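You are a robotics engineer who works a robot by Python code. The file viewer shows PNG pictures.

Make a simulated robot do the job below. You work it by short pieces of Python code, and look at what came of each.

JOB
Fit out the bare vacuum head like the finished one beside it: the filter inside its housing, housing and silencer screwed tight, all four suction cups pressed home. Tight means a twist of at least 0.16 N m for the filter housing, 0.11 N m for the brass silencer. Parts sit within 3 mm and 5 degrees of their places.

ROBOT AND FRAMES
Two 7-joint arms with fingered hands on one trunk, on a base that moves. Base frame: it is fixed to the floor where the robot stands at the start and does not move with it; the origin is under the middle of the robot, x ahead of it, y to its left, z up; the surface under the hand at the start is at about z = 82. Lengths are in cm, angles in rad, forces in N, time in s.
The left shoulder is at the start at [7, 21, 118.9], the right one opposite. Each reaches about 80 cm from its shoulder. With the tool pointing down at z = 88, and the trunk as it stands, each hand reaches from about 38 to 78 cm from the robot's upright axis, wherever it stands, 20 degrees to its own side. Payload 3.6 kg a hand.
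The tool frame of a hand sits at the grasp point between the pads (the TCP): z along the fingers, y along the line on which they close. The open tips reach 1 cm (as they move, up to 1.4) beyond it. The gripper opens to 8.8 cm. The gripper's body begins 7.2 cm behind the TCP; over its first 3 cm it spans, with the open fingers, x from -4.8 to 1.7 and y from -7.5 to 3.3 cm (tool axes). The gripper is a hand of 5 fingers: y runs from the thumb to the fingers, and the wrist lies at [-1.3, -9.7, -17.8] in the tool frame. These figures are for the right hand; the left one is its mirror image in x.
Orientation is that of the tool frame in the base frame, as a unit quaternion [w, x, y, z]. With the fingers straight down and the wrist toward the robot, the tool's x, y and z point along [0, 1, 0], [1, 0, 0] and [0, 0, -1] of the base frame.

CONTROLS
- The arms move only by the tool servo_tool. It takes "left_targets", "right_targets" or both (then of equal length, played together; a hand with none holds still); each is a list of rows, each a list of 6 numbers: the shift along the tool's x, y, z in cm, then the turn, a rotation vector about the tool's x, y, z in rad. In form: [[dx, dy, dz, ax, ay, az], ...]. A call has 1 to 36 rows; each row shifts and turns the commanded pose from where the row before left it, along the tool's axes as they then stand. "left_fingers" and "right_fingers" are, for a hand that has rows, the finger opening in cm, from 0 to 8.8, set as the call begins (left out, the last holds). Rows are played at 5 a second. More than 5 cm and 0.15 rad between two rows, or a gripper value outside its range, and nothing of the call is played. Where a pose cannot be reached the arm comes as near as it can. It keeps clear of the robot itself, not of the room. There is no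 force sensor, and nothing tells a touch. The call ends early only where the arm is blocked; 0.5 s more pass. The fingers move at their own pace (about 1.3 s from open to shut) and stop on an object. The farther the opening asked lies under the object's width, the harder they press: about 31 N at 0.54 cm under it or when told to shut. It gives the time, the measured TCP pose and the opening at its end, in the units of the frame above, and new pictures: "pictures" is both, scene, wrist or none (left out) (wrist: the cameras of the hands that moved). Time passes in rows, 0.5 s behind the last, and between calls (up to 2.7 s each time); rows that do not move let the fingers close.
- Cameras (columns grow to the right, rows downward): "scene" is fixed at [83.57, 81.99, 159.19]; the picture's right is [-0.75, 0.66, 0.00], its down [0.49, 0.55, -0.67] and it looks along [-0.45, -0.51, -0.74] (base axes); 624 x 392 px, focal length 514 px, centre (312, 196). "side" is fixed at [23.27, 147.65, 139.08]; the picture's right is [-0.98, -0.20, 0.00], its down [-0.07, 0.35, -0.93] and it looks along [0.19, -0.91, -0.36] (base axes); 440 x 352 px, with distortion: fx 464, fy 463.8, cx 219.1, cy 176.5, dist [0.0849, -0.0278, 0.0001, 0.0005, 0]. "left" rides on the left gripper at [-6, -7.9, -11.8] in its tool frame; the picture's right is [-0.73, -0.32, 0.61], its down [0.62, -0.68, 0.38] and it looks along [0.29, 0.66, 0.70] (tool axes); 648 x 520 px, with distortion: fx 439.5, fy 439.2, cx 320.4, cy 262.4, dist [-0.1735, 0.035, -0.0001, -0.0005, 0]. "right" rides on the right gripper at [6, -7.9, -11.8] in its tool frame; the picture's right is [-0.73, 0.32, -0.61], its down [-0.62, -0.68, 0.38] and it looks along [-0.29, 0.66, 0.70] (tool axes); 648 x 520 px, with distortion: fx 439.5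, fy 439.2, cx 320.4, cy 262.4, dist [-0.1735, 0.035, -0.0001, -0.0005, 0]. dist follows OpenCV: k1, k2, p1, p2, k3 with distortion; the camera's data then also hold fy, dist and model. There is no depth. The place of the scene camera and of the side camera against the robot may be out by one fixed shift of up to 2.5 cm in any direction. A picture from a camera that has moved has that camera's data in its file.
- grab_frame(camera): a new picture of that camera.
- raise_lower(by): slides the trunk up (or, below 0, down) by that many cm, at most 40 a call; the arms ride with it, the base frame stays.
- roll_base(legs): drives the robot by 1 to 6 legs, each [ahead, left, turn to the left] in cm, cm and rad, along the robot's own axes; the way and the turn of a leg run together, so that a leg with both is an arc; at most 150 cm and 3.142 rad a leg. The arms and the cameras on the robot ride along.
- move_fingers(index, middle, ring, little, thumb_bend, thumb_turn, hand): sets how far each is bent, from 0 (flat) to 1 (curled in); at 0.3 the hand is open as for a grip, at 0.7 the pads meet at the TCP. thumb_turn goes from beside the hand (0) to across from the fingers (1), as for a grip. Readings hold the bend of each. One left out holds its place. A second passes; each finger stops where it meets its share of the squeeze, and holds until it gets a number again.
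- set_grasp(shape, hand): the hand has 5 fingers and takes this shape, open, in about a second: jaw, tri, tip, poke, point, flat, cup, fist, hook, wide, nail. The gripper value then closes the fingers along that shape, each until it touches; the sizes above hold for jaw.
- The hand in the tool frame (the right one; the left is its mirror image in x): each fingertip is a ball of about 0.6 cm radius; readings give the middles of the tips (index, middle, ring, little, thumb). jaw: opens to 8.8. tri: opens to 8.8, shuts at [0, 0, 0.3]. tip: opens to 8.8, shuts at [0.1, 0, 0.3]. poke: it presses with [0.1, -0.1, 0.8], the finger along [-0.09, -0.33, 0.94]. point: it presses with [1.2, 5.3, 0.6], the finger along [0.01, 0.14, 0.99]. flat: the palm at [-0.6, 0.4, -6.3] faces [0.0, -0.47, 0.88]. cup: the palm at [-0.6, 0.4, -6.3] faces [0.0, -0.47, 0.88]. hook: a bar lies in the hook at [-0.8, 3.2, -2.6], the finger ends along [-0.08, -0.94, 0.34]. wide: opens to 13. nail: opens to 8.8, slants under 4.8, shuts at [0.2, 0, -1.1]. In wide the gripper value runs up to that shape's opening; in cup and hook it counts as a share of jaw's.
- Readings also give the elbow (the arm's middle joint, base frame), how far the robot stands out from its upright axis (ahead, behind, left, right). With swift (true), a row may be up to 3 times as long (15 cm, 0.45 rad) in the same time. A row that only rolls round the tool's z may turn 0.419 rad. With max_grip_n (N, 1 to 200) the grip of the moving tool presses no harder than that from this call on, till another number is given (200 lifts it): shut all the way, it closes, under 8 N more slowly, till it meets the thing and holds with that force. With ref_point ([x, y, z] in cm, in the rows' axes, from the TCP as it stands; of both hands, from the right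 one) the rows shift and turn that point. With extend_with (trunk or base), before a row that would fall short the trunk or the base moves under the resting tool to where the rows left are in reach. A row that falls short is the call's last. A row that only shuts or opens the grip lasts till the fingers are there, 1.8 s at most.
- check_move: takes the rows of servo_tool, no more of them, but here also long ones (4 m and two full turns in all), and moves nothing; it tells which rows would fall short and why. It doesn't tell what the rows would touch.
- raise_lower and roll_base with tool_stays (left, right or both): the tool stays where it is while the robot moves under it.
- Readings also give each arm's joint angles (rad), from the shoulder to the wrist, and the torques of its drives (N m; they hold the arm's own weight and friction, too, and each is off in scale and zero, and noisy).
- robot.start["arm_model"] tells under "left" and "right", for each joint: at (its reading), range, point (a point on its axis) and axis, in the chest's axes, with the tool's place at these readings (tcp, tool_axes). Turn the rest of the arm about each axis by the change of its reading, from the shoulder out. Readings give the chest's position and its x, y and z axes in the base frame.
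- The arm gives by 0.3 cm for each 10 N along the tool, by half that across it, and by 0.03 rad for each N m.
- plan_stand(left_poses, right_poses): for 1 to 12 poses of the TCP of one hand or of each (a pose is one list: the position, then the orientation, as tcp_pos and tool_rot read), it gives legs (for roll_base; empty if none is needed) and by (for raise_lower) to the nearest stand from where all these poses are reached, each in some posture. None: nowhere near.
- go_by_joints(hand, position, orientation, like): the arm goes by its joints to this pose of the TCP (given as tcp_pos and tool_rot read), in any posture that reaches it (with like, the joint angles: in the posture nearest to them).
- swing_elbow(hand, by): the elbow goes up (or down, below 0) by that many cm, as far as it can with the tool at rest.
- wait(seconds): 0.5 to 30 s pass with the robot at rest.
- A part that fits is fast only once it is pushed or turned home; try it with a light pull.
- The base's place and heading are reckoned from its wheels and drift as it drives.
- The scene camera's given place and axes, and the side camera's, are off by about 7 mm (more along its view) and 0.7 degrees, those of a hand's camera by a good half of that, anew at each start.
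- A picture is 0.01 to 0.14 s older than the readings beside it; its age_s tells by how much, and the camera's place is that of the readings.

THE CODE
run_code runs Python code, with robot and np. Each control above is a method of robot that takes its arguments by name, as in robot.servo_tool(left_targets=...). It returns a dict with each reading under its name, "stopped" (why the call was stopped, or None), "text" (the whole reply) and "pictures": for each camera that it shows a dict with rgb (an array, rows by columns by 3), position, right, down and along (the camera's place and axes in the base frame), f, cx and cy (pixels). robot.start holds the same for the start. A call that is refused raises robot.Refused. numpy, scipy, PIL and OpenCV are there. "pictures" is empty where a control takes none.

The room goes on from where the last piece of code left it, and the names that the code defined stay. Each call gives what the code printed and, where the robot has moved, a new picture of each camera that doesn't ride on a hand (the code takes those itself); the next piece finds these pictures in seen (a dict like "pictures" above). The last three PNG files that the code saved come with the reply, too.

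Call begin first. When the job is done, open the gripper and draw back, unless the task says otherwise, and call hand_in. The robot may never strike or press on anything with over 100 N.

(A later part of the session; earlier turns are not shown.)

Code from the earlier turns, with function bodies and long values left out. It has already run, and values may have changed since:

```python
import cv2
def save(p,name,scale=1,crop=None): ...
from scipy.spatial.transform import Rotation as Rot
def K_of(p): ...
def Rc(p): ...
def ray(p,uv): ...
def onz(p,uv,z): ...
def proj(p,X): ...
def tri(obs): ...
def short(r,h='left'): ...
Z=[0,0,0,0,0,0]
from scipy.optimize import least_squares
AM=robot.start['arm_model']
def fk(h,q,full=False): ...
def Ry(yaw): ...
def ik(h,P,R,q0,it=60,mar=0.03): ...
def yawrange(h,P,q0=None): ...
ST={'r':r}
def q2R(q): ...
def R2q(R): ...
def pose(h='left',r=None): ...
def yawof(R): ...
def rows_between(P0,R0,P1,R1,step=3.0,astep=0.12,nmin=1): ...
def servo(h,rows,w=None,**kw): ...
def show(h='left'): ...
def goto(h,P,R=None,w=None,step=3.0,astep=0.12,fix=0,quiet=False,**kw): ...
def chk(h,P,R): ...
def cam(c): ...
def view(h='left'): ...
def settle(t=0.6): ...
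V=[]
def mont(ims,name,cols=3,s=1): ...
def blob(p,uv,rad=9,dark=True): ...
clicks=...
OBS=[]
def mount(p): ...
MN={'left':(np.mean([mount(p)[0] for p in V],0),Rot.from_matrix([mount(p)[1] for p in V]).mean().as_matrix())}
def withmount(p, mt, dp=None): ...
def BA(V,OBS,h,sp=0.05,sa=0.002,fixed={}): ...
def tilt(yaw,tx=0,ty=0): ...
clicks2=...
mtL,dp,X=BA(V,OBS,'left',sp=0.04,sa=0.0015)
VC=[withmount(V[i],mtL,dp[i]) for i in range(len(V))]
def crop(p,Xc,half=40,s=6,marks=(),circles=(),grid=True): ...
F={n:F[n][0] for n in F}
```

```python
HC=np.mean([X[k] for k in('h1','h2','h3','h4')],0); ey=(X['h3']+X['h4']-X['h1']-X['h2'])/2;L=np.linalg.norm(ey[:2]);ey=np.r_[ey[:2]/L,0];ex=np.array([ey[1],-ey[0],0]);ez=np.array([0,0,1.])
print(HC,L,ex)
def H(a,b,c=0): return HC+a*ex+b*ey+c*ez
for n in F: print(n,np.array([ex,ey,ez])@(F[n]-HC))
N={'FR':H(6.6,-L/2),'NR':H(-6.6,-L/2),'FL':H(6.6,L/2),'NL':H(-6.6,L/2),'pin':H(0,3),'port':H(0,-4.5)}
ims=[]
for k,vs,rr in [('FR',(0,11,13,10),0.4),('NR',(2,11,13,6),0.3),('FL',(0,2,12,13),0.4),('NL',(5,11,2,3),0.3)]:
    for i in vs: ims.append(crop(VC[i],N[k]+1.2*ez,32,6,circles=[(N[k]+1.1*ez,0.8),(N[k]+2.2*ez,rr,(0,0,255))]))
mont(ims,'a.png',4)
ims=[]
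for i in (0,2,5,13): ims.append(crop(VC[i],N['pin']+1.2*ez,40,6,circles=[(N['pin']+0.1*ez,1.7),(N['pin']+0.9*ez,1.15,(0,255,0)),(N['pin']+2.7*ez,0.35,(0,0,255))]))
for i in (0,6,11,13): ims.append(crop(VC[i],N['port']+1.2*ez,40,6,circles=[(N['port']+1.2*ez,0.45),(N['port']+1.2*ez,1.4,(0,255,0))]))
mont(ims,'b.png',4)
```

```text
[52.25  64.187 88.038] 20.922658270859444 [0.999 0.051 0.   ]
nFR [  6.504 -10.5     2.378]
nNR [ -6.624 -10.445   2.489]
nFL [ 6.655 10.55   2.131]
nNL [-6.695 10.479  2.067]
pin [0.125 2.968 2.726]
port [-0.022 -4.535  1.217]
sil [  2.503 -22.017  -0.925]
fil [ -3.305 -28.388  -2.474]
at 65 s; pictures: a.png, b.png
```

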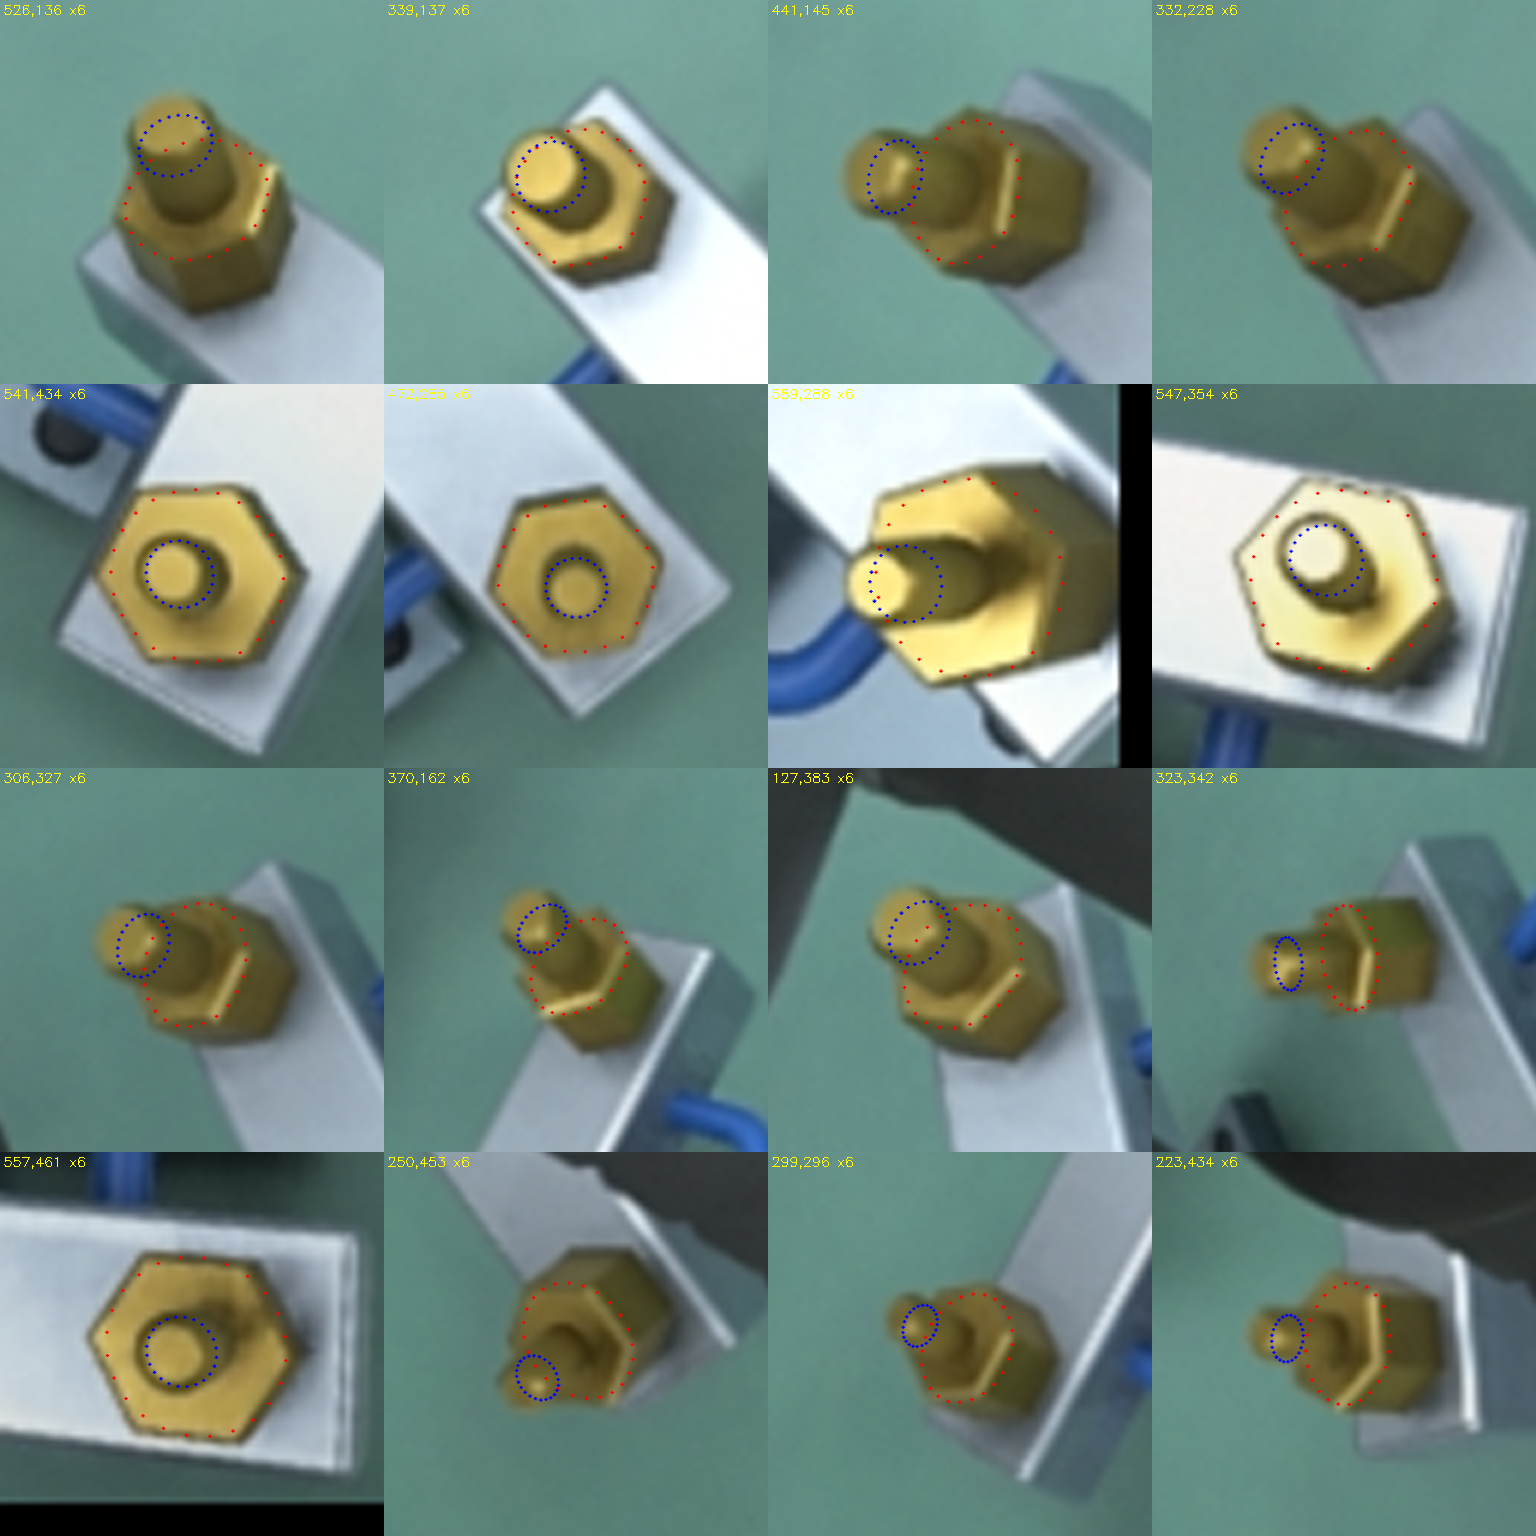

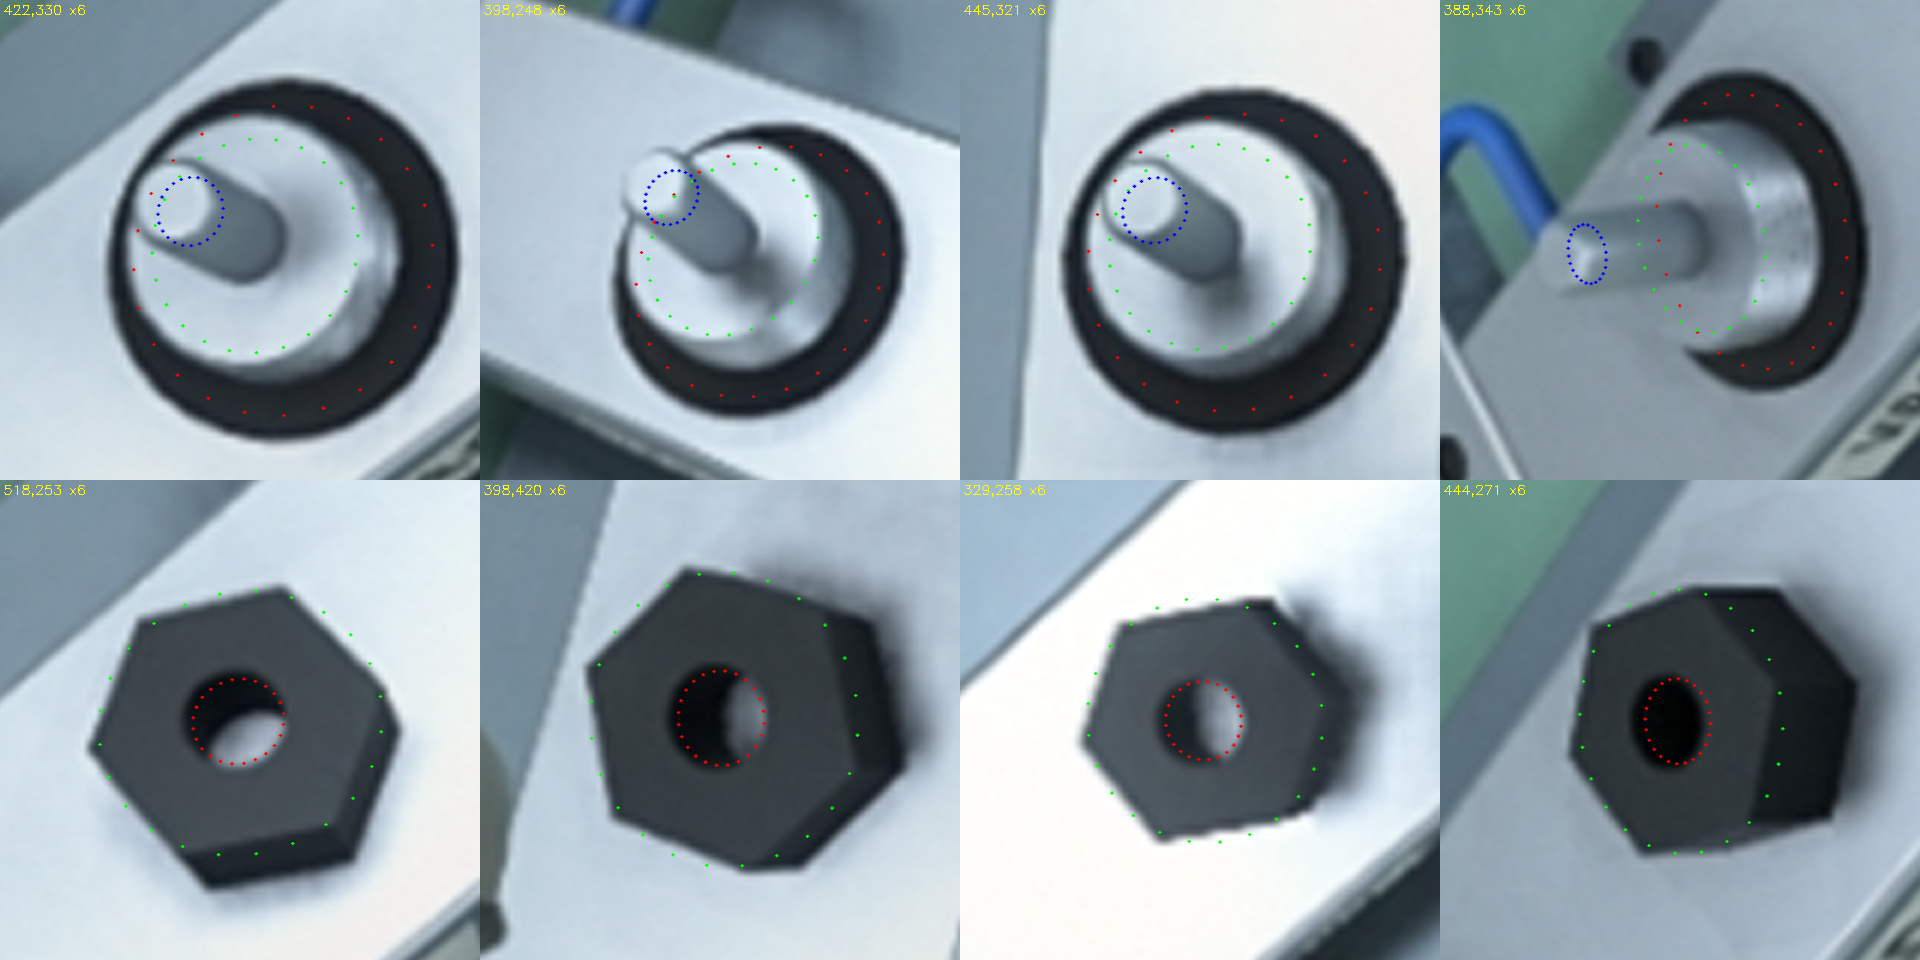

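```python
ims=[]
G=dict(bA=X['bA'],bB=X['bB'],kA=X['kA'],kB=X['kB'],sil=F['sil'],fil=F['fil'])
def prof(C,lst): return [(np.r_[C[:2],z],r,col) for z,r,col in lst]
R_,G_,B_,Y_=(255,0,0),(0,255,0),(0,255,255),(255,255,0)
for i,k in [(5,'bA'),(5,'bB'),(12,'bB'),(6,'bA')]: ims.append(crop(VC[i],G[k]-1.3*ez,40,6,circles=prof(G[k],[(85.55,2.0,R_),(84.4,1.5,G_),(82.6,0.9,Y_)])))
for i,k in [(5,'kB'),(12,'kB'),(6,'kA'),(8,'kA')]: ims.append(crop(VC[i],G[k]-1.3*ez,40,6,circles=prof(G[k],[(85.55,1.4,R_),(84.4,1.1,G_),(82.6,0.7,Y_)])))
for i,k in [(12,'sil'),(8,'sil')]: ims.append(crop(VC[i],G[k]-2*ez,40,6,circles=prof(G[k],[(87.1,0.75,R_),(84.4,0.8,G_),(82.6,0.7,Y_)])))
for i,k in [(4,'fil'),(8,'fil')]: ims.append(crop(VC[i],G[k]-1.5*ez,40,6,circles=prof(G[k],[(85.55,0.9,R_),(85.55,0.5,G_),(82.6,0.9,Y_)])))
mont(ims,'a.png',4)
def allik(h,P,R,n=12,seed=0):
    rg=np.array(AM[h]['range']);rs=np.random.RandomState(seed);out=[]
    for i in range(n):
        q,ok=ik(h,np.array(P,float),R,rs.uniform(rg[:,0],rg[:,1]),80,0.1)
        if ok: out.append(q)
    return out
ch=np.array(ST['r']['chest position']);print(ch)
qn=np.array([1.2,0.5,-1.0,1.2,-1,1,-1])
for name,P in [('hous',(54,10,87)),('kA',(49.6,28,85)),('bB',(48.9,42,85))]:
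    for yaw in (0,-0.6,-1.2):
        s=allik('left',np.array(P)-ch,Ry(yaw));print(name,yaw,len(s),[np.round(q,1).tolist() for q in s[:4]])
```

```text
[  0.2   32.73 126.48]
hous 0 0 []
hous -0.6 0 []
hous -1.2 0 []
kA 0 6 [[1.3, 0.1, -2.0, 1.5, -2.6, 1.2, -1.3], [0.2, -0.3, -0.5, 1.5, -0.5, -1.2, 0.5], [1.1, 0.2, -1.8, 1.5, -2.7, 1.3, -1.5], [0.2, -0.3, -0.5, 1.5, -0.5, -1.2, 0.5]]
kA -0.6 7 [[0.6, 0.3, -1.1, 1.6, -2.8, 1.1, -2.6], [1.4, 0.2, -2.1, 1.6, -2.6, 0.7, -1.8], [0.2, -0.3, -0.3, 1.6, -0.0, -1.2, -0.3], [1.1, 0.3, -1.7, 1.6, -2.6, 0.8, -2.1]]
kA -1.2 4 [[0.7, 0.3, -1.1, 1.4, -2.2, 0.9, 2.8], [0.4, -0.1, -0.5, 1.4, 0.6, -1.3, -0.7], [0.4, -0.1, -0.5, 1.4, 0.6, -1.3, -0.7], [0.6, 0.2, -0.9, 1.4, 0.9, -1.1, -0.4]]
bB 0 6 [[1.2, 0.6, -2.0, 1.8, -2.7, 1.1, -1.4], [0.0, -0.3, -0.1, 1.8, -0.3, -1.2, 0.0], [1.2, 0.6, -2.0, 1.8, -2.7, 1.1, -1.4], [0.0, -0.3, -0.1, 1.8, -0.3, -1.2, 0.0]]
bB -0.6 8 [[0.4, 0.6, -0.8, 1.8, -2.6, 1.0, -2.9], [0.2, 0.2, -0.3, 1.8, -2.8, 1.2, 2.9], [1.3, 0.7, -2.0, 1.8, -2.6, 0.6, -2.0], [0.1, -0.0, -0.2, 1.8, 0.3, -1.3, -0.4]]
bB -1.2 3 [[1.4, 0.6, -2.1, 1.6, -1.4, 0.3, 2.7], [0.3, 0.3, -0.4, 1.6, 0.9, -1.3, -0.8], [0.7, 0.7, -1.1, 1.6, 1.2, -0.9, -0.5]]
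at 65 s; pictures: a.png
```

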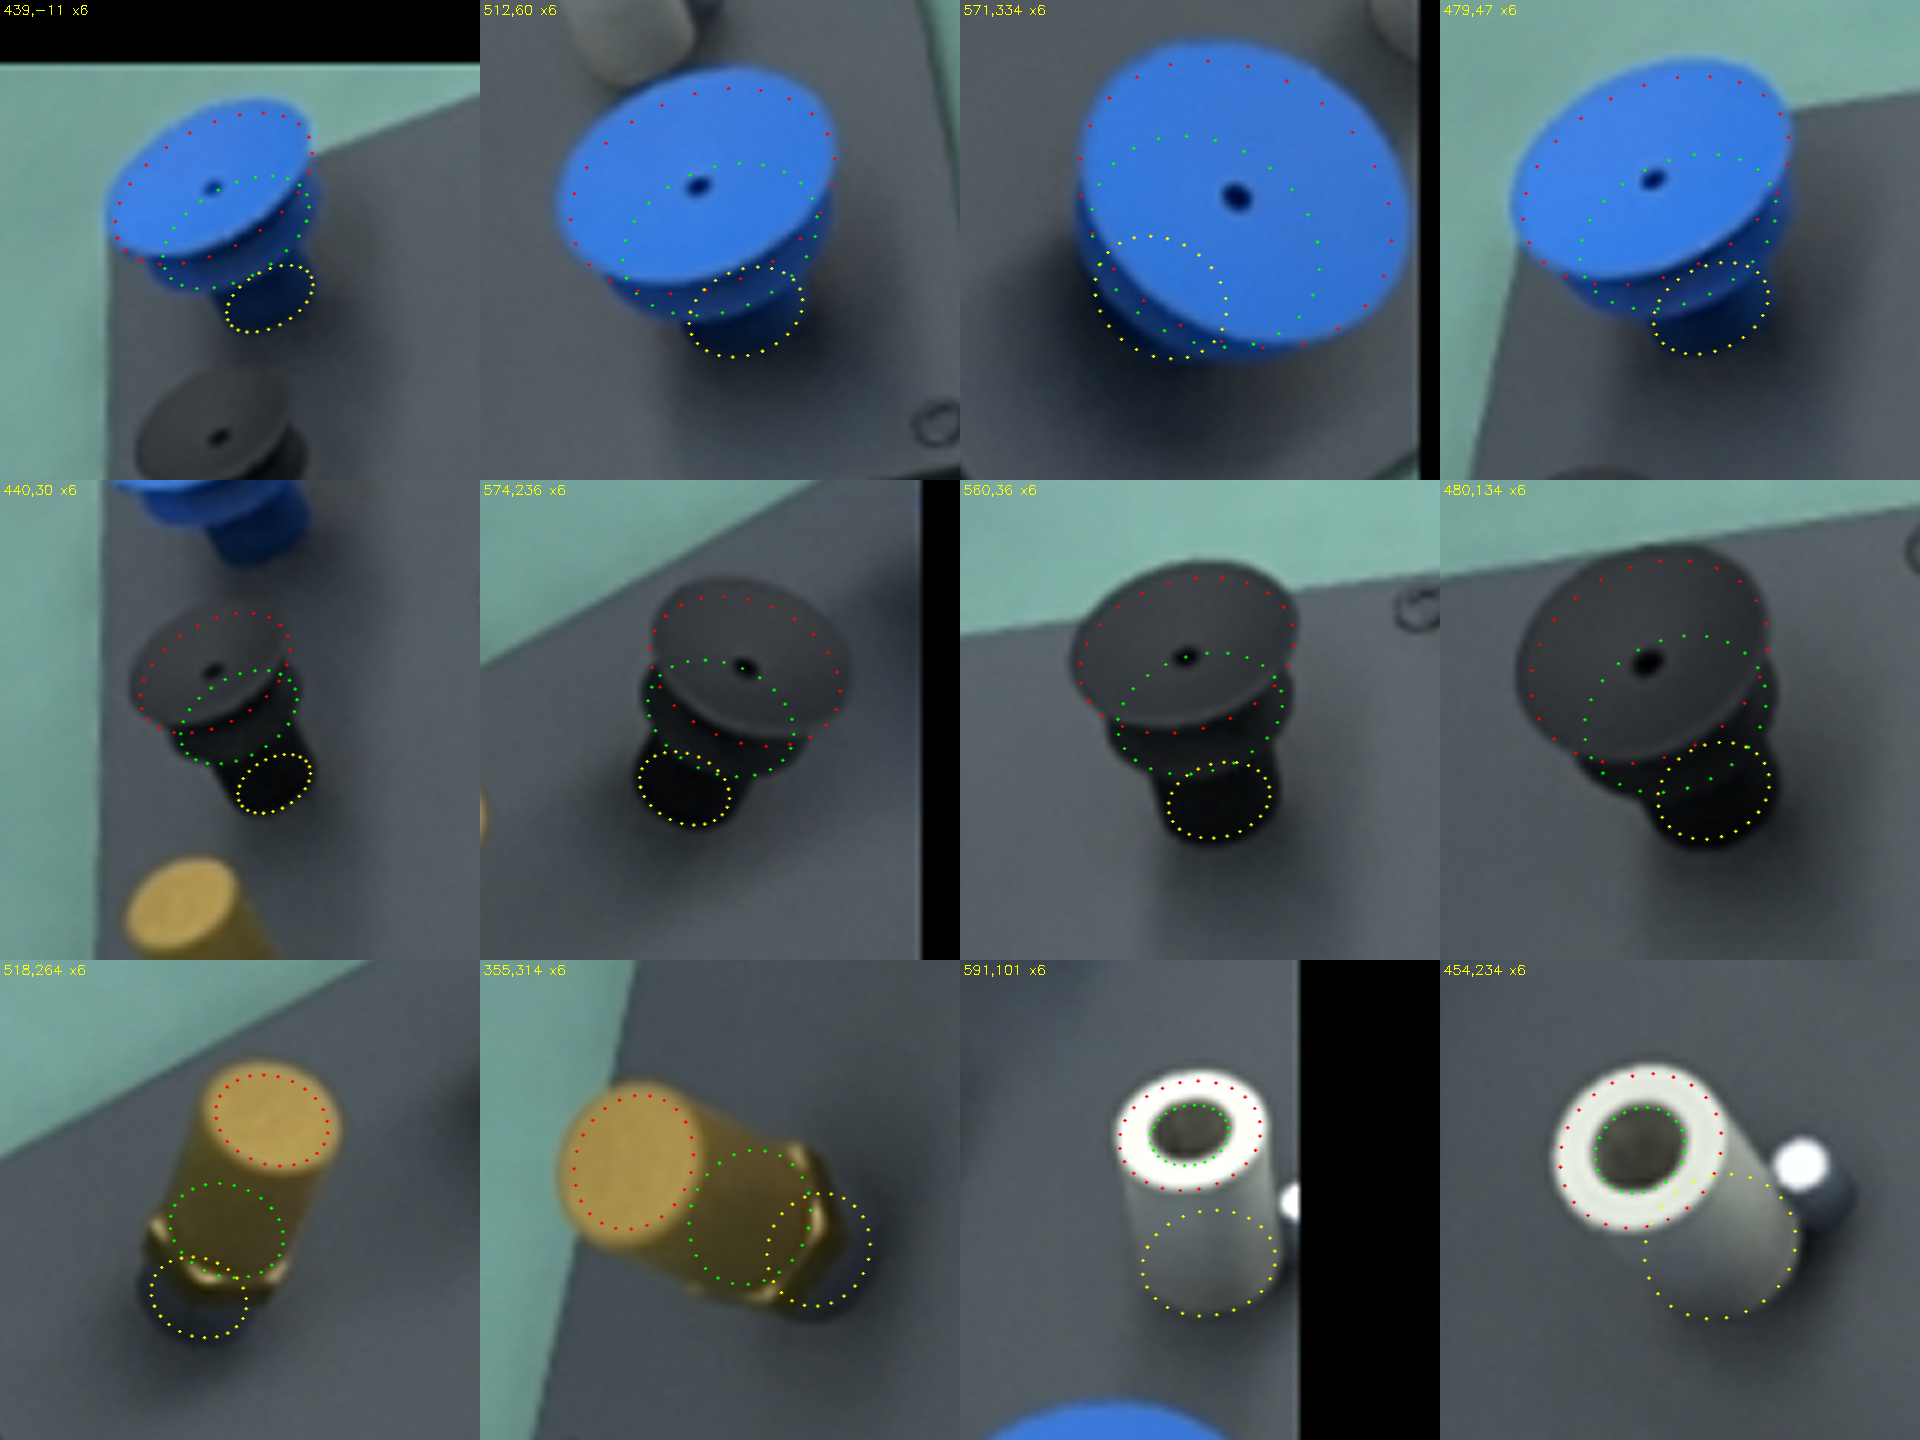

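```python
print('peg',tri([(VC[8],(514.3,268.2)),(VC[7],(594,248.3)),(VC[9],(594.5,321.5)),(VC[6],(596,151))]))
def path(h,q,wps):
    for (P0,y0),(P1,y1) in zip(wps[:-1],wps[1:]):
        for s in np.linspace(0,1,12)[1:]:
            q,ok=ik(h,np.array(P0)*(1-s)+np.array(P1)*s,Ry(y0*(1-s)+y1*s),q,30)
            if not ok:return None
    return q
def yr(h,P,q,y0):
    out=[]
    for s in (-1,1):
        qq=q.copy();y=y0
        while abs(y)<5:
            q2,ok=ik(h,np.array(P,float),Ry(y+s*0.15),qq,25)
            if not ok:break
            qq=q2;y+=s*0.15
        out.append(round(y,2))
    return out
for cy,cz in [(33,126.5),(22,126.5),(22,121)]:
  c=np.array([0.2,cy,cz])
  print('chest',c,'housing',[len(allik('left',np.array([54,10,86])-c,Ry(y),6)) for y in (0,-0.6,-1.2)])
  for q0 in ([1.1,0.3,-1.7,1.6,-2.6,0.8,-2.1],[0.6,0.4,-1.1,1.6,0.5,-1.0,0.5]):
    q,ok=ik('left',np.array([50,35,85])-c,Ry(-0.3),q0,100)
    out=[]
    for T in (N['pin'],N['port']):
        P=np.r_[T[:2],92.5]-c
        q2=path('left',q,[(np.array([50,35,85])-c,-0.3),(P,0)]) if ok else None
        out.append(None if q2 is None else yr('left',P,q2,0))
    print(ok,np.round(q,2),out)
```

```text
peg (array([49.202, 35.013, 83.597]), [array([0.5, 0. ]), array([0. , 0.1]), array([-0.4, -0.7]), array([0.2, 0. ])])
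chest [  0.2  33.  126.5] housing [0, 0, 0]
True [ 1.03  0.47 -1.66  1.68 -2.74  1.03 -1.88] [[-0.3, 1.95], [-0.6, 1.95]]
True [ 0.56  0.38 -1.05  1.69  0.23 -1.18  0.78] [[-1.95, 1.95], [-2.25, 1.95]]
chest [  0.2  22.  126.5] housing [1, 2, 1]
True [ 1.05  0.78 -1.69  1.8  -2.7   0.85 -1.96] [[0, 2.1], [-0.3, 1.95]]
True [ 0.51  0.67 -0.97  1.8   0.4  -1.03  0.69] [[-1.35, 2.1], [-1.8, 1.95]]
chest [  0.2  22.  121. ] housing [1, 2, 1]
True [ 1.15  0.83 -1.66  1.93 -2.59  0.94 -2.  ] [[0, 1.8], [-0.3, 1.65]]
True [ 0.57  0.71 -0.93  1.93  0.48 -1.17  0.69] [[-1.35, 1.8], [-1.8, 1.65]]
at 65 s; pictures: none, as the robot has not moved
```

```python
goto('left',(50,54,114),0.0)
print(ST['r']['left_joint angles'])
ch=np.array(ST['r']['chest position'])
qt,ok=ik('left',np.array([54,48,108])-ch,Ry(-0.2),[0.8,0.7,-1.2,1.69,0.4,-1.1,0.78],100);print(qt,ok)
ST['r']=robot.go_by_joints(hand='left',position=[54,48,108],orientation=R2q(Ry(-0.2)),like=qt.tolist());print(ST['r']['text'])
```

```text
left t 66.4 P [ 49.99  53.85 114.12] yaw 0.003 zaxis [ 0.001 -0.004 -1.   ] w 8.79 stop None
[-0.572, 2.393, 0.513, 2.155, 1.304, -0.752, 1.381]
[ 1.156  0.831 -1.097  1.975  0.897 -1.384  0.838] True
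time_s: 69.5
left_tcp_pos: [53.98, 48.02, 107.97]
left_tool_rot: [-0.002, 0.775, 0.632, -0.001]
left_width: 8.79
left_shape: tri
left_bend: [0.3, 0.3, 0.95, 0.96, 0.33, 0.97]
left_fingertips: [[-0.73, 4.93, 0.17], [0.69, 4.83, 0.42], [2.11, -0.62, -4.64], [2.95, -0.84, -5.22], [0.01, -4.96, 0.07]]
left_joint angles: [1.22, 0.841, -1.176, 1.983, 0.915, -1.356, 0.873]
left_joint torques: [12.32, 1.89, 6.56, 1.08, -0.29, 0.38, -0.02]
left_elbow: [28.32, 74.64, 120.31]
right_tcp_pos: [42.17, 7.63, 121.95]
right_tool_rot: [-0.001, 0.705, 0.709, 0.001]
right_width: 8.75
right_shape: jaw
right_bend: [0.3, 0.3, 0.3, 0.3, 0.3, 0.97]
right_fingertips: [[0.55, 4.88, 0.21], [-0.91, 4.97, 0.34], [-2.36, 4.98, -0.03], [-3.57, 4.81, -1.58], [-0.02, -4.99, 0.12]]
right_joint angles: [2.505, 1.281, -2.08, 2.346, -1.679, 1.344, -2.082]
right_joint torques: [6.77, -8.07, 3.98, -2.11, -0.24, -0.1, -0.04]
right_elbow: [14.81, -17.01, 135.06]
trunk travel left (down, up): [-80.5, 13.5]
robot x, y, heading: [0.22, 32.56, 0.002]
stands out: [60.5, 26.7, 49.2, 56.7]
chest position: [0.29, 32.65, 127.03]
chest axes: [[1.0, 0.0048, -0.0023], [-0.0048, 1.0, 0.0002], [0.0023, -0.0002, 1.0]]
at 70 s; pictures: scene, side
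```

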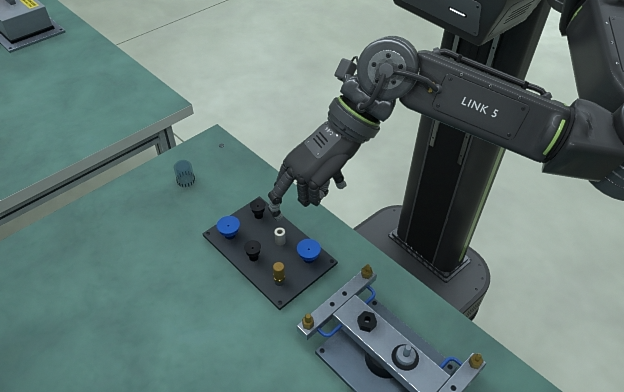

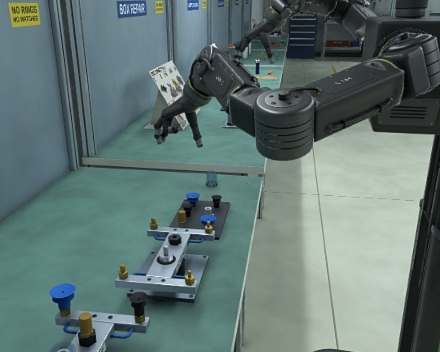

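```python
MT={'left':mtL}
LM={k:X[k].copy() for k in X}
def locate(p,verbose=True,tol=7,sp=0.15,sa=0.002,lm=None,guess=None):
    lm=LM if lm is None else lm
    h=p['cam'];q=withmount(p,MT[h],guess);obs=[]
    H_,W_=p['rgb'].shape[:2]
    for n,Xn in lm.items():
        d=(Xn-q['position'])@Rc(q).T
        if d[2]<5 or np.hypot(d[0],d[1])/d[2]>1.15: continue
        uv=proj(q,Xn)
        if not(10<uv[0]<W_-10 and 10<uv[1]<H_-10):continue
        big=n[0]=='h' or n[1].isdigit()
        rad=int(np.clip((0.75 if big else 0.5)*440/d[2],6,18))
        b=blob(p,uv,rad)
        if b is None or np.linalg.norm(b-uv)>tol: continue
        g=np.asarray(p['rgb']).astype(float).mean(2);u,v=int(round(b[0])),int(round(b[1]))
        ring=g[max(0,v-rad):v+rad+1,max(0,u-rad):u+rad+1]
        if g[v,u]>0.62*np.median(ring): continue
        obs.append((n,b))
    g0=np.zeros(6) if guess is None else guess
    def res(x): return np.r_[np.concatenate([(proj(withmount(p,MT[h],x),lm[n])-b)/0.25 for n,b in obs]),(x-g0)[:3]/sp,(x-g0)[3:]/sa]
    if obs:
        s=least_squares(res,g0,loss='soft_l1');x=s.x;rm=0.25*np.abs(s.fun[:2*len(obs)]).max()
    else: x=g0;rm=0
    q=withmount(p,MT[h],x);q['dp']=x
    if verbose: print(' loc',h,[n for n,_ in obs],'max px %.2f'%rm,'dp',x[:3],'tool',q['tool'][0],'z',q['tool'][1][:,2],'yaw %.3f'%yawof(q['tool'][1]))
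    return q
def look(h='left',t=0.6,**k):
    if t: settle(t)
    return locate(cam(h),**k)
print(chk('left',np.r_[G['fil'][:2],91],-0.3))
goto('left',np.r_[G['fil'][:2],96],-0.3,w=3.6)
goto('left',np.r_[G['fil'][:2],90],-0.3,step=1.5)
q=look();save(q,'a.png',2);print(ST['r']['left_fingertips'],ST['r']['left_joint angles'])
```

```text
every row is in reach
left fingertips at the last pose, as now bent (base frame): [[55.0, 33.4, 90.9], [55.4, 34.8, 90.7], [50.5, 37.8, 95.6], [50.7, 38.7, 96.2], [45.7, 37.1, 90.9]]
left t 72.0 P [50.75 35.69 96.23] yaw -0.297 zaxis [ 0.003 -0.    -1.   ] w 3.54 stop None
left t 73.4 P [50.12 35.57 89.67] yaw -0.304 zaxis [ 0.002  0.001 -1.   ] w 3.54 stop None
 loc left ['bA', 'bB', 'kA'] max px 0.48 dp [-0.078 -0.218 -0.06 ] tool [50.018 35.588 89.817] z [ 0.001  0.001 -1.   ] yaw -0.303
[[-0.7, 2.27, 0.32], [0.71, 2.4, 0.41], [2.11, -0.62, -4.64], [3.09, -0.64, -5.26], [-0.04, -2.52, 0.19]] [1.087, 0.529, -1.609, 1.813, 0.478, -1.115, 1.22]
at 74 s; pictures: scene, side, a.png
```

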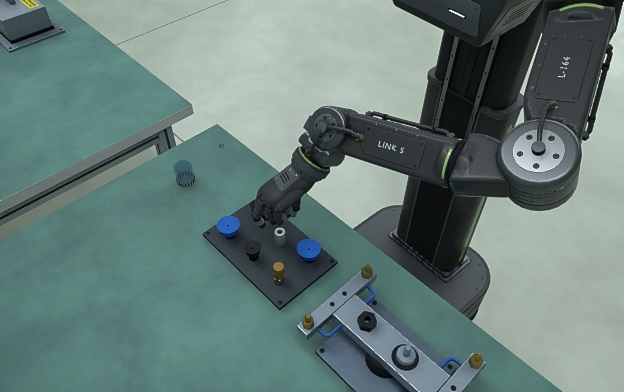

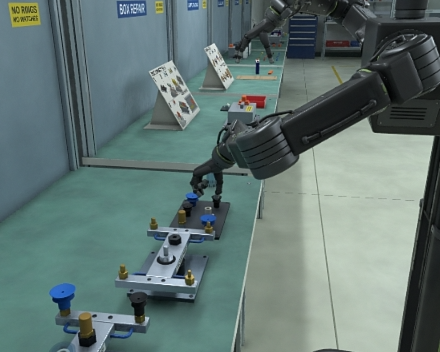

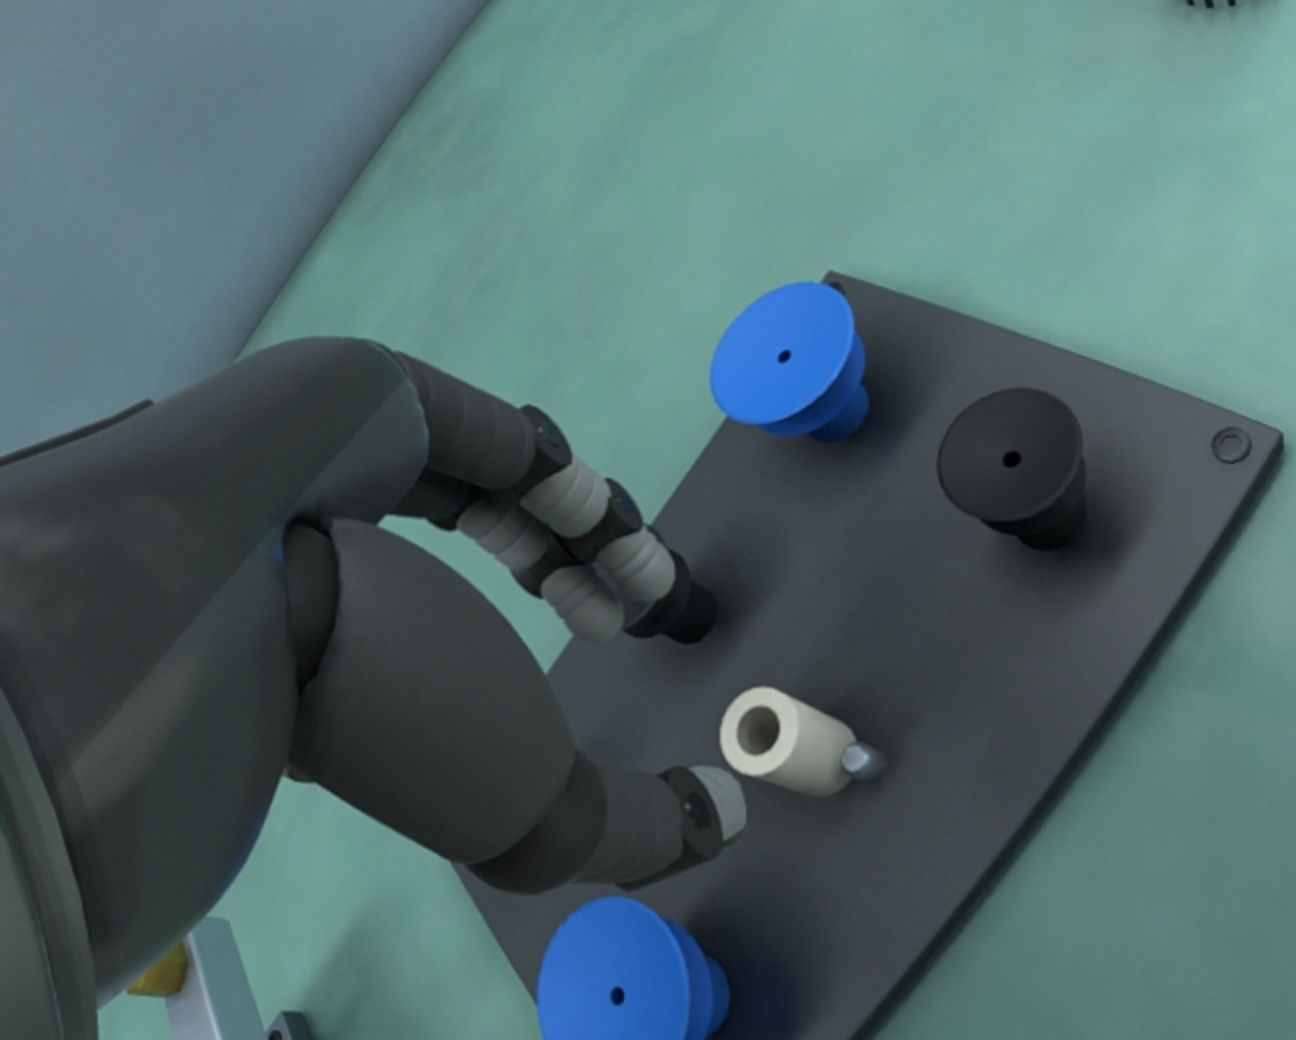

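```python
pr=cam('right');print(mount(pr))
def nominal(h):
    s=1 if h=='right' else -1
    t=MN['left'][0]*[-s,1,1];M=MN['left'][1].copy()
    if h=='right':
        M=M*np.array([-1,1,1])[None,:];M[0]*=-1
    return t,M
MN['right']=nominal('right');print(MN['right']);MT['right']=MN['right']
def armpts(h,q,ch):
    P,R,pts,axs=fk(h,q,True);s=1 if h=='right' else -1
    out=[]
    for a,b,rr in [(pts[1],pts[3],6.5),(pts[3],pts[5],6.0)]:
        for u in np.linspace(0,1,6): out.append(np.r_[a*(1-u)+b*u+ch,rr])
    for x,y,z,rr in [(-1.3,-9.7,-17.8,6),(-1.3,-6.5,-13,5),(-1.3,-2,-8,4.5),(-1.3,1,-4,3.8),(-1,1,-1,2.8),(0,-2.5,-2,2.5),(6,-7.9,-11.8,3),(6,-10,-15,3)]:
        out.append(np.r_[P+R@np.array([s*x,y,z])+ch,rr])
    return np.array(out)
def clear_env(A):
    c=1e3
    for x,y,z,rr in A:
        if x+rr>35: c=min(c,z-rr-82)
        for lo,hi in [((43,50,82),(62,78,93.5)),((45,24,82),(60,46,87.5)),((51,7,82),(57,13,87.5)),((46,82,82),(68,112,93.5))]:
            d=np.linalg.norm(np.maximum(0,np.maximum(np.array(lo)-[x,y,z],np.array([x,y,z])-hi)));c=min(c,d-rr)
    return c
def planobs(T,others,n=1500,dist=(18,30),el=(0.1,0.6),az=(-2.6,-1.0),seed=0,q0=None,top=5,minclear=4):
    rs=np.random.RandomState(seed);ch=np.array(ST['r']['chest position']);out=[];T=np.array(T,float)
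    q0=ST['r']['right_joint angles'] if q0 is None else q0
    t,M=MN['right'];fake=dict(pr);fake.update(position=np.zeros(3),right=M[0],down=M[1],along=M[2])
    for i in range(n):
        d,e,a=rs.uniform(*dist),rs.uniform(*el),rs.uniform(*az)
        v=-np.array([np.cos(e)*np.cos(a),np.cos(e)*np.sin(a),np.sin(e)]);C=T-d*v
        uv=(rs.uniform(90,230),rs.uniform(90,380)) if rs.rand()<0.7 else (rs.uniform(200,450),rs.uniform(70,120))
        vt=ray(fake,uv)[1]
        R0=Rot.align_vectors([v],[vt])[0].as_matrix();R=Rot.from_rotvec(v*rs.uniform(-np.pi,np.pi)).as_matrix()@R0
        P=C-R@t
        if P[2]<90:continue
        W=P+R@np.array([-1.3,-9.7,-17.8])
        if np.linalg.norm(W-ch-[6.75,-21.2,0])>58 or W[2]<92:continue
        q,ok=ik('right',P-ch,R,q0,40,0.15)
        if not ok:continue
        A=armpts('right',q,ch);c=clear_env(A)
        c2=min((np.linalg.norm(A[:,None,:3]-B[None,:,:3],axis=2)-A[:,None,3]-B[None,:,3]).min() for B in others)
        if c<minclear or c2<minclear:continue
        out.append((d/25+e*1.5+0.1*np.abs(q-q0).sum(),P,R,q,uv,d,e,a,c,c2,C))
    out.sort(key=lambda o:o[0])
    for o in out[:top]: print('P',o[1],'z',o[2][:,2],'q',np.round(o[3],2),'uv',np.round(o[4]),'d,e,a',np.round(o[5:8],2),'clear',np.round(o[8:10],1),'C',o[10])
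    return out
def leftarm(P,yaw):
    ch=np.array(ST['r']['chest position']);q,ok=ik('left',np.array(P)-ch,Ry(yaw),ST['r']['left_joint angles'],100);return armpts('left',q,ch)
ob=planobs([52,36,85],[leftarm([50.4,35.7,85],-0.3),leftarm([56,42,86],-0.3),leftarm([50.4,35.7,95],-0.3)],el=(0.2,0.5),az=(-2.1,-1.3),dist=(20,28))
```

```text
(array([  6.1  ,  -8.126, -11.873]), array([[-0.728,  0.318, -0.607],
       [-0.621, -0.681,  0.388],
       [-0.29 ,  0.659,  0.694]]))
(array([  5.93 ,  -7.796, -11.814]), array([[-0.726,  0.323, -0.607],
       [-0.624, -0.682,  0.383],
       [-0.29 ,  0.656,  0.696]]))
P [49.068 24.636 97.419] z [0.064 0.917 0.395] q [ 1.21  0.66 -1.95  1.15  0.02  1.24 -1.69] uv [190.  91.] d,e,a [27.    0.41 -1.35] clear [4.9 4.8] C [57.409 11.855 95.809]
P [51.671 25.485 96.974] z [0.192 0.949 0.251] q [ 1.24  0.65 -1.93  1.16 -0.04  1.14 -1.44] uv [212. 137.] d,e,a [27.36  0.41 -1.3 ] clear [5.  5.6] C [58.676 11.865 96.011]
P [51.308 25.753 98.28 ] z [0.156 0.884 0.44 ] q [ 1.16  0.68 -1.86  1.21  0.06  1.09 -1.76] uv [280.  90.] d,e,a [27.4   0.44 -1.33] clear [5.1 5. ] C [57.895 11.974 96.781]
P [62.239 28.094 94.026] z [ 0.484  0.511 -0.711] q [ 1.42  0.38 -2.22  0.94 -2.71 -0.83 -2.83] uv [102.  99.] d,e,a [24.    0.48 -1.44] clear [4.9 5.8] C [54.736 14.857 96.027]
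at 74 s; pictures: none, as the robot has not moved
```

```python
CMD={}
def sync(h): CMD[h]=pose(h)
def play(h,P1,R1,w=None,step=2.5,astep=0.12,nmin=1,**kw):
    P0,R0=CMD[h];rows=rows_between(P0,R0,P1,R1,step,astep,nmin)
    r=servo(h,rows,w,**kw);CMD[h]=(np.array(P1,float),R1)
    if r['stopped']: sync(h)
    return r
def go(h,P,R=None,quiet=False,**kw):
    if R is None:R=CMD[h][1]
    elif np.isscalar(R):R=Ry(R)
    r=play(h,np.array(P,float),R,**kw)
    if not quiet: show(h)
    return r
def rel(h,d,dyaw=0,**kw):
    P0,R0=CMD[h];return go(h,P0+np.array(d,float),Rot.from_euler('z',dyaw).as_matrix()@R0,**kw)
CMD['left']=(np.array([50.1,35.66,89.8]),Ry(-0.3))
ST['r']=robot.set_grasp(shape='fist',hand='right')
o=ob[1];Pw=o[1]+[-2,-12,12];ch=np.array(ST['r']['chest position'])
qt,ok=ik('right',Pw-ch,o[2],o[3],100);print(qt,ok)
ST['r']=robot.go_by_joints(hand='right',position=Pw.tolist(),orientation=R2q(o[2]),like=qt.tolist());show('right');print(ST['r']['right_joint angles'])
CMD['right']=(Pw,o[2])
print(chk('right',o[1],o[2]))
save(cam('right'),'a.png')
```

```text
[ 1.524  1.02  -1.977  1.402 -0.105  1.324 -1.267] True
right t 78.3 P [ 49.7   13.46 108.95] yaw 2.654 zaxis [0.194 0.948 0.253] w 0.02 stop None
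[1.459, 1.045, -1.888, 1.407, -0.152, 1.328, -1.243]
every row is in reach
right fingertips at the last pose, as now bent (base frame): [[51.3, 20.7, 95.8], [50.5, 20.7, 96.7], [49.5, 20.2, 97.6], [48.7, 19.9, 98.1], [51.8, 24.5, 94.4]]
at 78 s; pictures: scene, side, a.png
```

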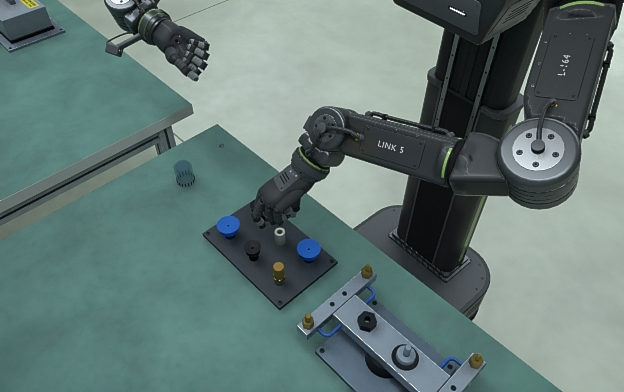

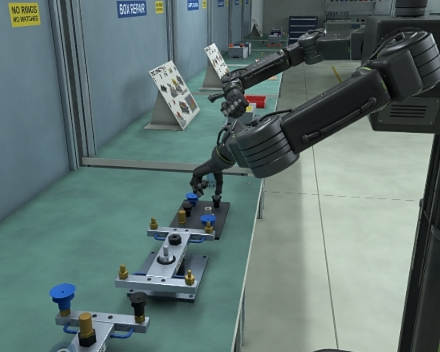

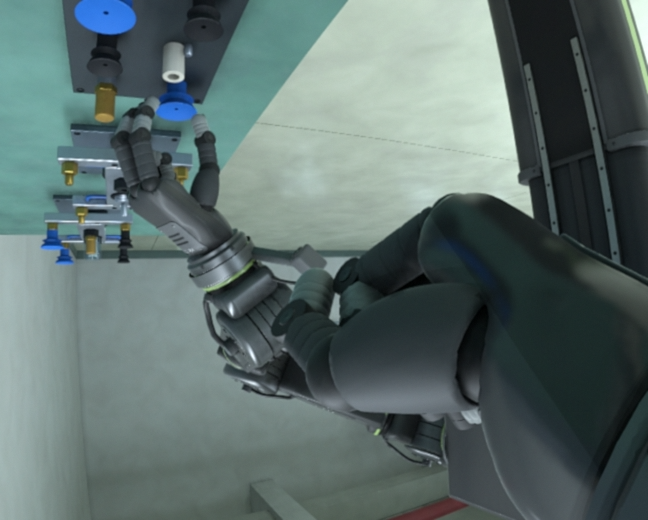

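```python
go('right',o[1]+[0,-1.5,0],step=2)
def align(P,R=None,h='left',n=3,tol=0.035,axes=(1,1,1),**k):
    P=np.array(P,float)
    for i in range(n+1):
        q=look(h,0.5,verbose=False,**k);Pm,Rm=q['tool']
        Rt=CMD[h][1] if R is None else (Ry(R) if np.isscalar(R) else R)
        d=(P-Pm)*axes;a=Rot.from_matrix(Rt@Rm.T).as_rotvec()
        print('  align err',d,a,'dp',q['dp'][:3])
        if i==n or np.abs(d).max()<tol:break
        if np.abs(d).max()>1.2: print('too big');break
        go(h,CMD[h][0]+d,CMD[h][1],quiet=True)
    return q
q=align(np.r_[G['fil'][:2],88],n=0)
rel('left',[0.37,0.08,-1.8])
q=align(np.r_[G['fil'][:2],88])
def upright(p,T,half=70,s=5,**k):
    im=crop(p,T,half,s,grid=False,**k);a=proj(p,np.array(T)+ez)-proj(p,T)
    ang=np.degrees(np.arctan2(a[0],-a[1]));c=half*s
    return cv2.warpAffine(im,cv2.getRotationMatrix2D((c,c),ang,1),(2*c,2*c))
qr=look('right',0,sp=0.5,sa=0.01,tol=12)
mont([upright(qr,G['fil']+2*ez,90,4),crop(q,G['fil'],90,4,circles=[(G['fil'],0.97)])],'a.png',2)
```

```text
right t 80.7 P [51.58 24.12 96.85] yaw 2.654 zaxis [0.194 0.948 0.253] w 0.02 stop None
  align err [ 0.339  0.052 -1.758] [-0.001  0.001  0.002] dp [-0.092  0.019  0.055]
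left t 82.0 P [50.58 35.67 87.96] yaw -0.302 zaxis [-0.001  0.002 -1.   ] w 3.54 stop None
  align err [-0.03  -0.039  0.055] [0.    0.001 0.004] dp [ 0.012 -0.043 -0.048]
  align err [-0.065 -0.053 -0.08 ] [-0.002  0.001  0.002] dp [-0.033 -0.046  0.003]
  align err [0.128 0.036 0.05 ] [-0.001  0.001  0.003] dp [-0.006  0.199  0.132]
  align err [ 0.004  0.033 -0.02 ] [0.    0.001 0.003] dp [-0.054 -0.035  0.184]
 loc right [] max px 0.00 dp [0. 0. 0.] tool [51.72  24.186 96.95 ] z [0.194 0.948 0.251] yaw 2.656
at 86 s; pictures: scene, side, a.png
```

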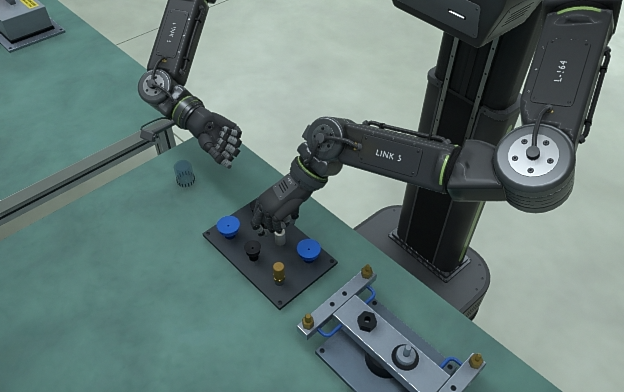

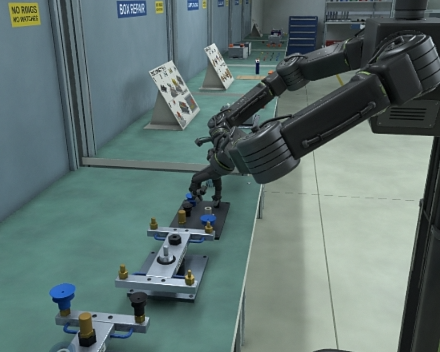

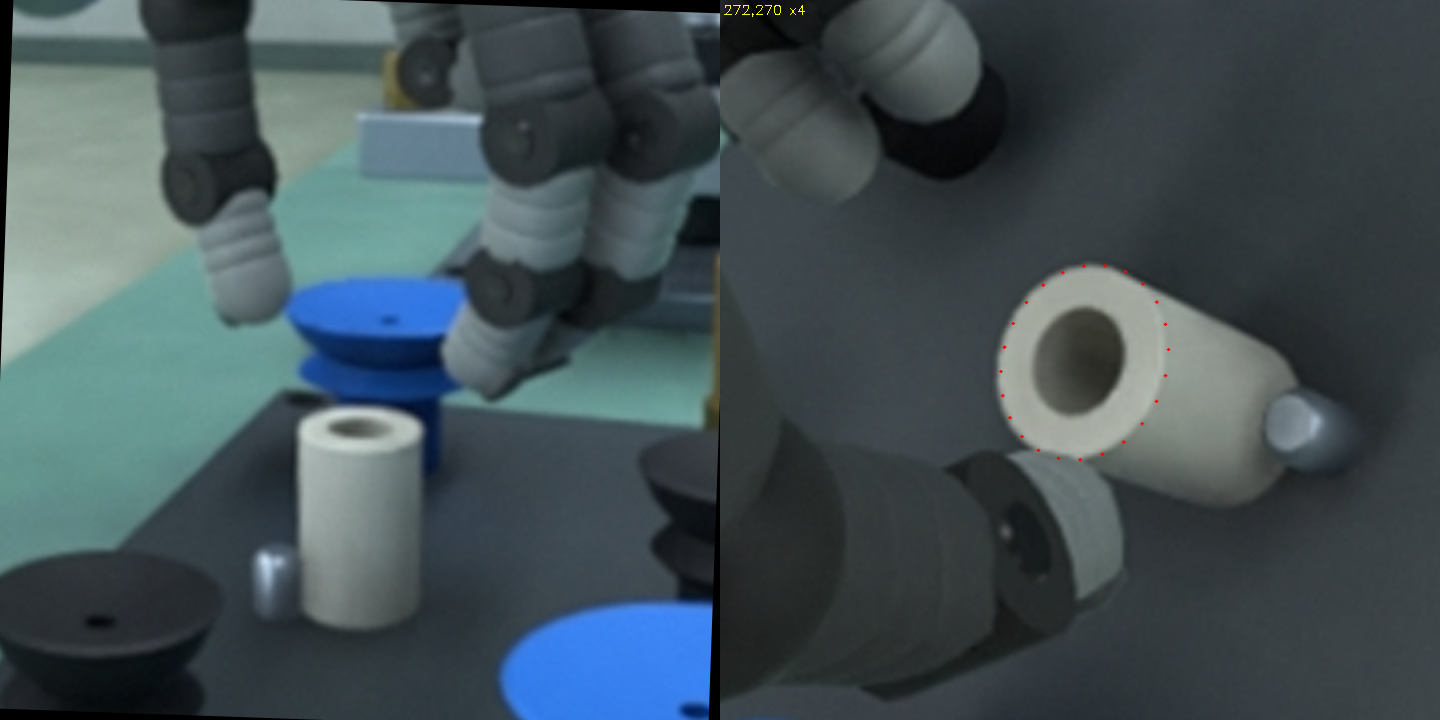

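```python
rel('left',[0,0,-2.9],step=1)
q=align(np.r_[G['fil'][:2],85.1],n=2,tol=0.05)
def both(T,name='a.png',circles=(),half=80,s=4,sc=True,q=None):
    q=q or look('left',0.5);qr=withmount(cam('right'),MT['right'])
    ims=[upright(qr,np.array(T)+0.5*ez,half,s),crop(q,np.array(T),half,s,circles=circles)]
    if sc:
        ps=cam('scene');ps.update(SC);ims.append(crop(ps,np.array(T),half*s//10,10,circles=circles))
    mont(ims,name,3);return q
SC={}
servo('left',[Z],w=2.6)
q=both(G['fil'],'a.png',[(G['fil'],0.97)],sc=False)
r=servo('left',[Z]*3,w=0,max_grip_n=7);show();print(r['left_fingertips'])
q=both(G['fil'],'b.png',[(G['fil'],0.97)],sc=False);show();print(ST['r']['left_fingertips'])
```

```text
left t 86.9 P [50.59 35.66 85.11] yaw -0.304 zaxis [ 0.002  0.001 -1.   ] w 3.54 stop None
  align err [-0.08  -0.038 -0.015] [-0.001  0.001  0.003] dp [-0.018  0.151 -0.041]
  align err [-0.011  0.02  -0.02 ] [0.003 0.002 0.001] dp [-0.229  0.067 -0.034]
 loc left ['bA', 'kA'] max px 0.18 dp [-0.243  0.07  -0.032] tool [50.4   35.651 85.122] z [ 0.002 -0.003 -1.   ] yaw -0.300
left t 91.9 P [50.59 35.63 85.12] yaw -0.302 zaxis [ 0.002  0.001 -1.   ] w 1.02 stop None
[[-0.78, 0.89, 0.33], [0.78, 1.13, 0.29], [2.14, -0.59, -5.19], [2.96, -0.74, -5.67], [0.01, -1.29, 0.31]]
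 loc left ['bA', 'kA'] max px 0.18 dp [-0.234  0.068 -0.036] tool [50.408 35.65  85.118] z [ 0.002 -0.003 -1.   ] yaw -0.300
left t 92.4 P [50.59 35.62 85.12] yaw -0.302 zaxis [ 0.002  0.001 -1.   ] w 1.02 stop None
[[-0.78, 0.89, 0.33], [0.78, 1.13, 0.29], [2.08, -0.49, -5.34], [3.05, -0.51, -5.85], [0.01, -1.29, 0.31]]
at 92 s; pictures: scene, side, a.png, b.png
```

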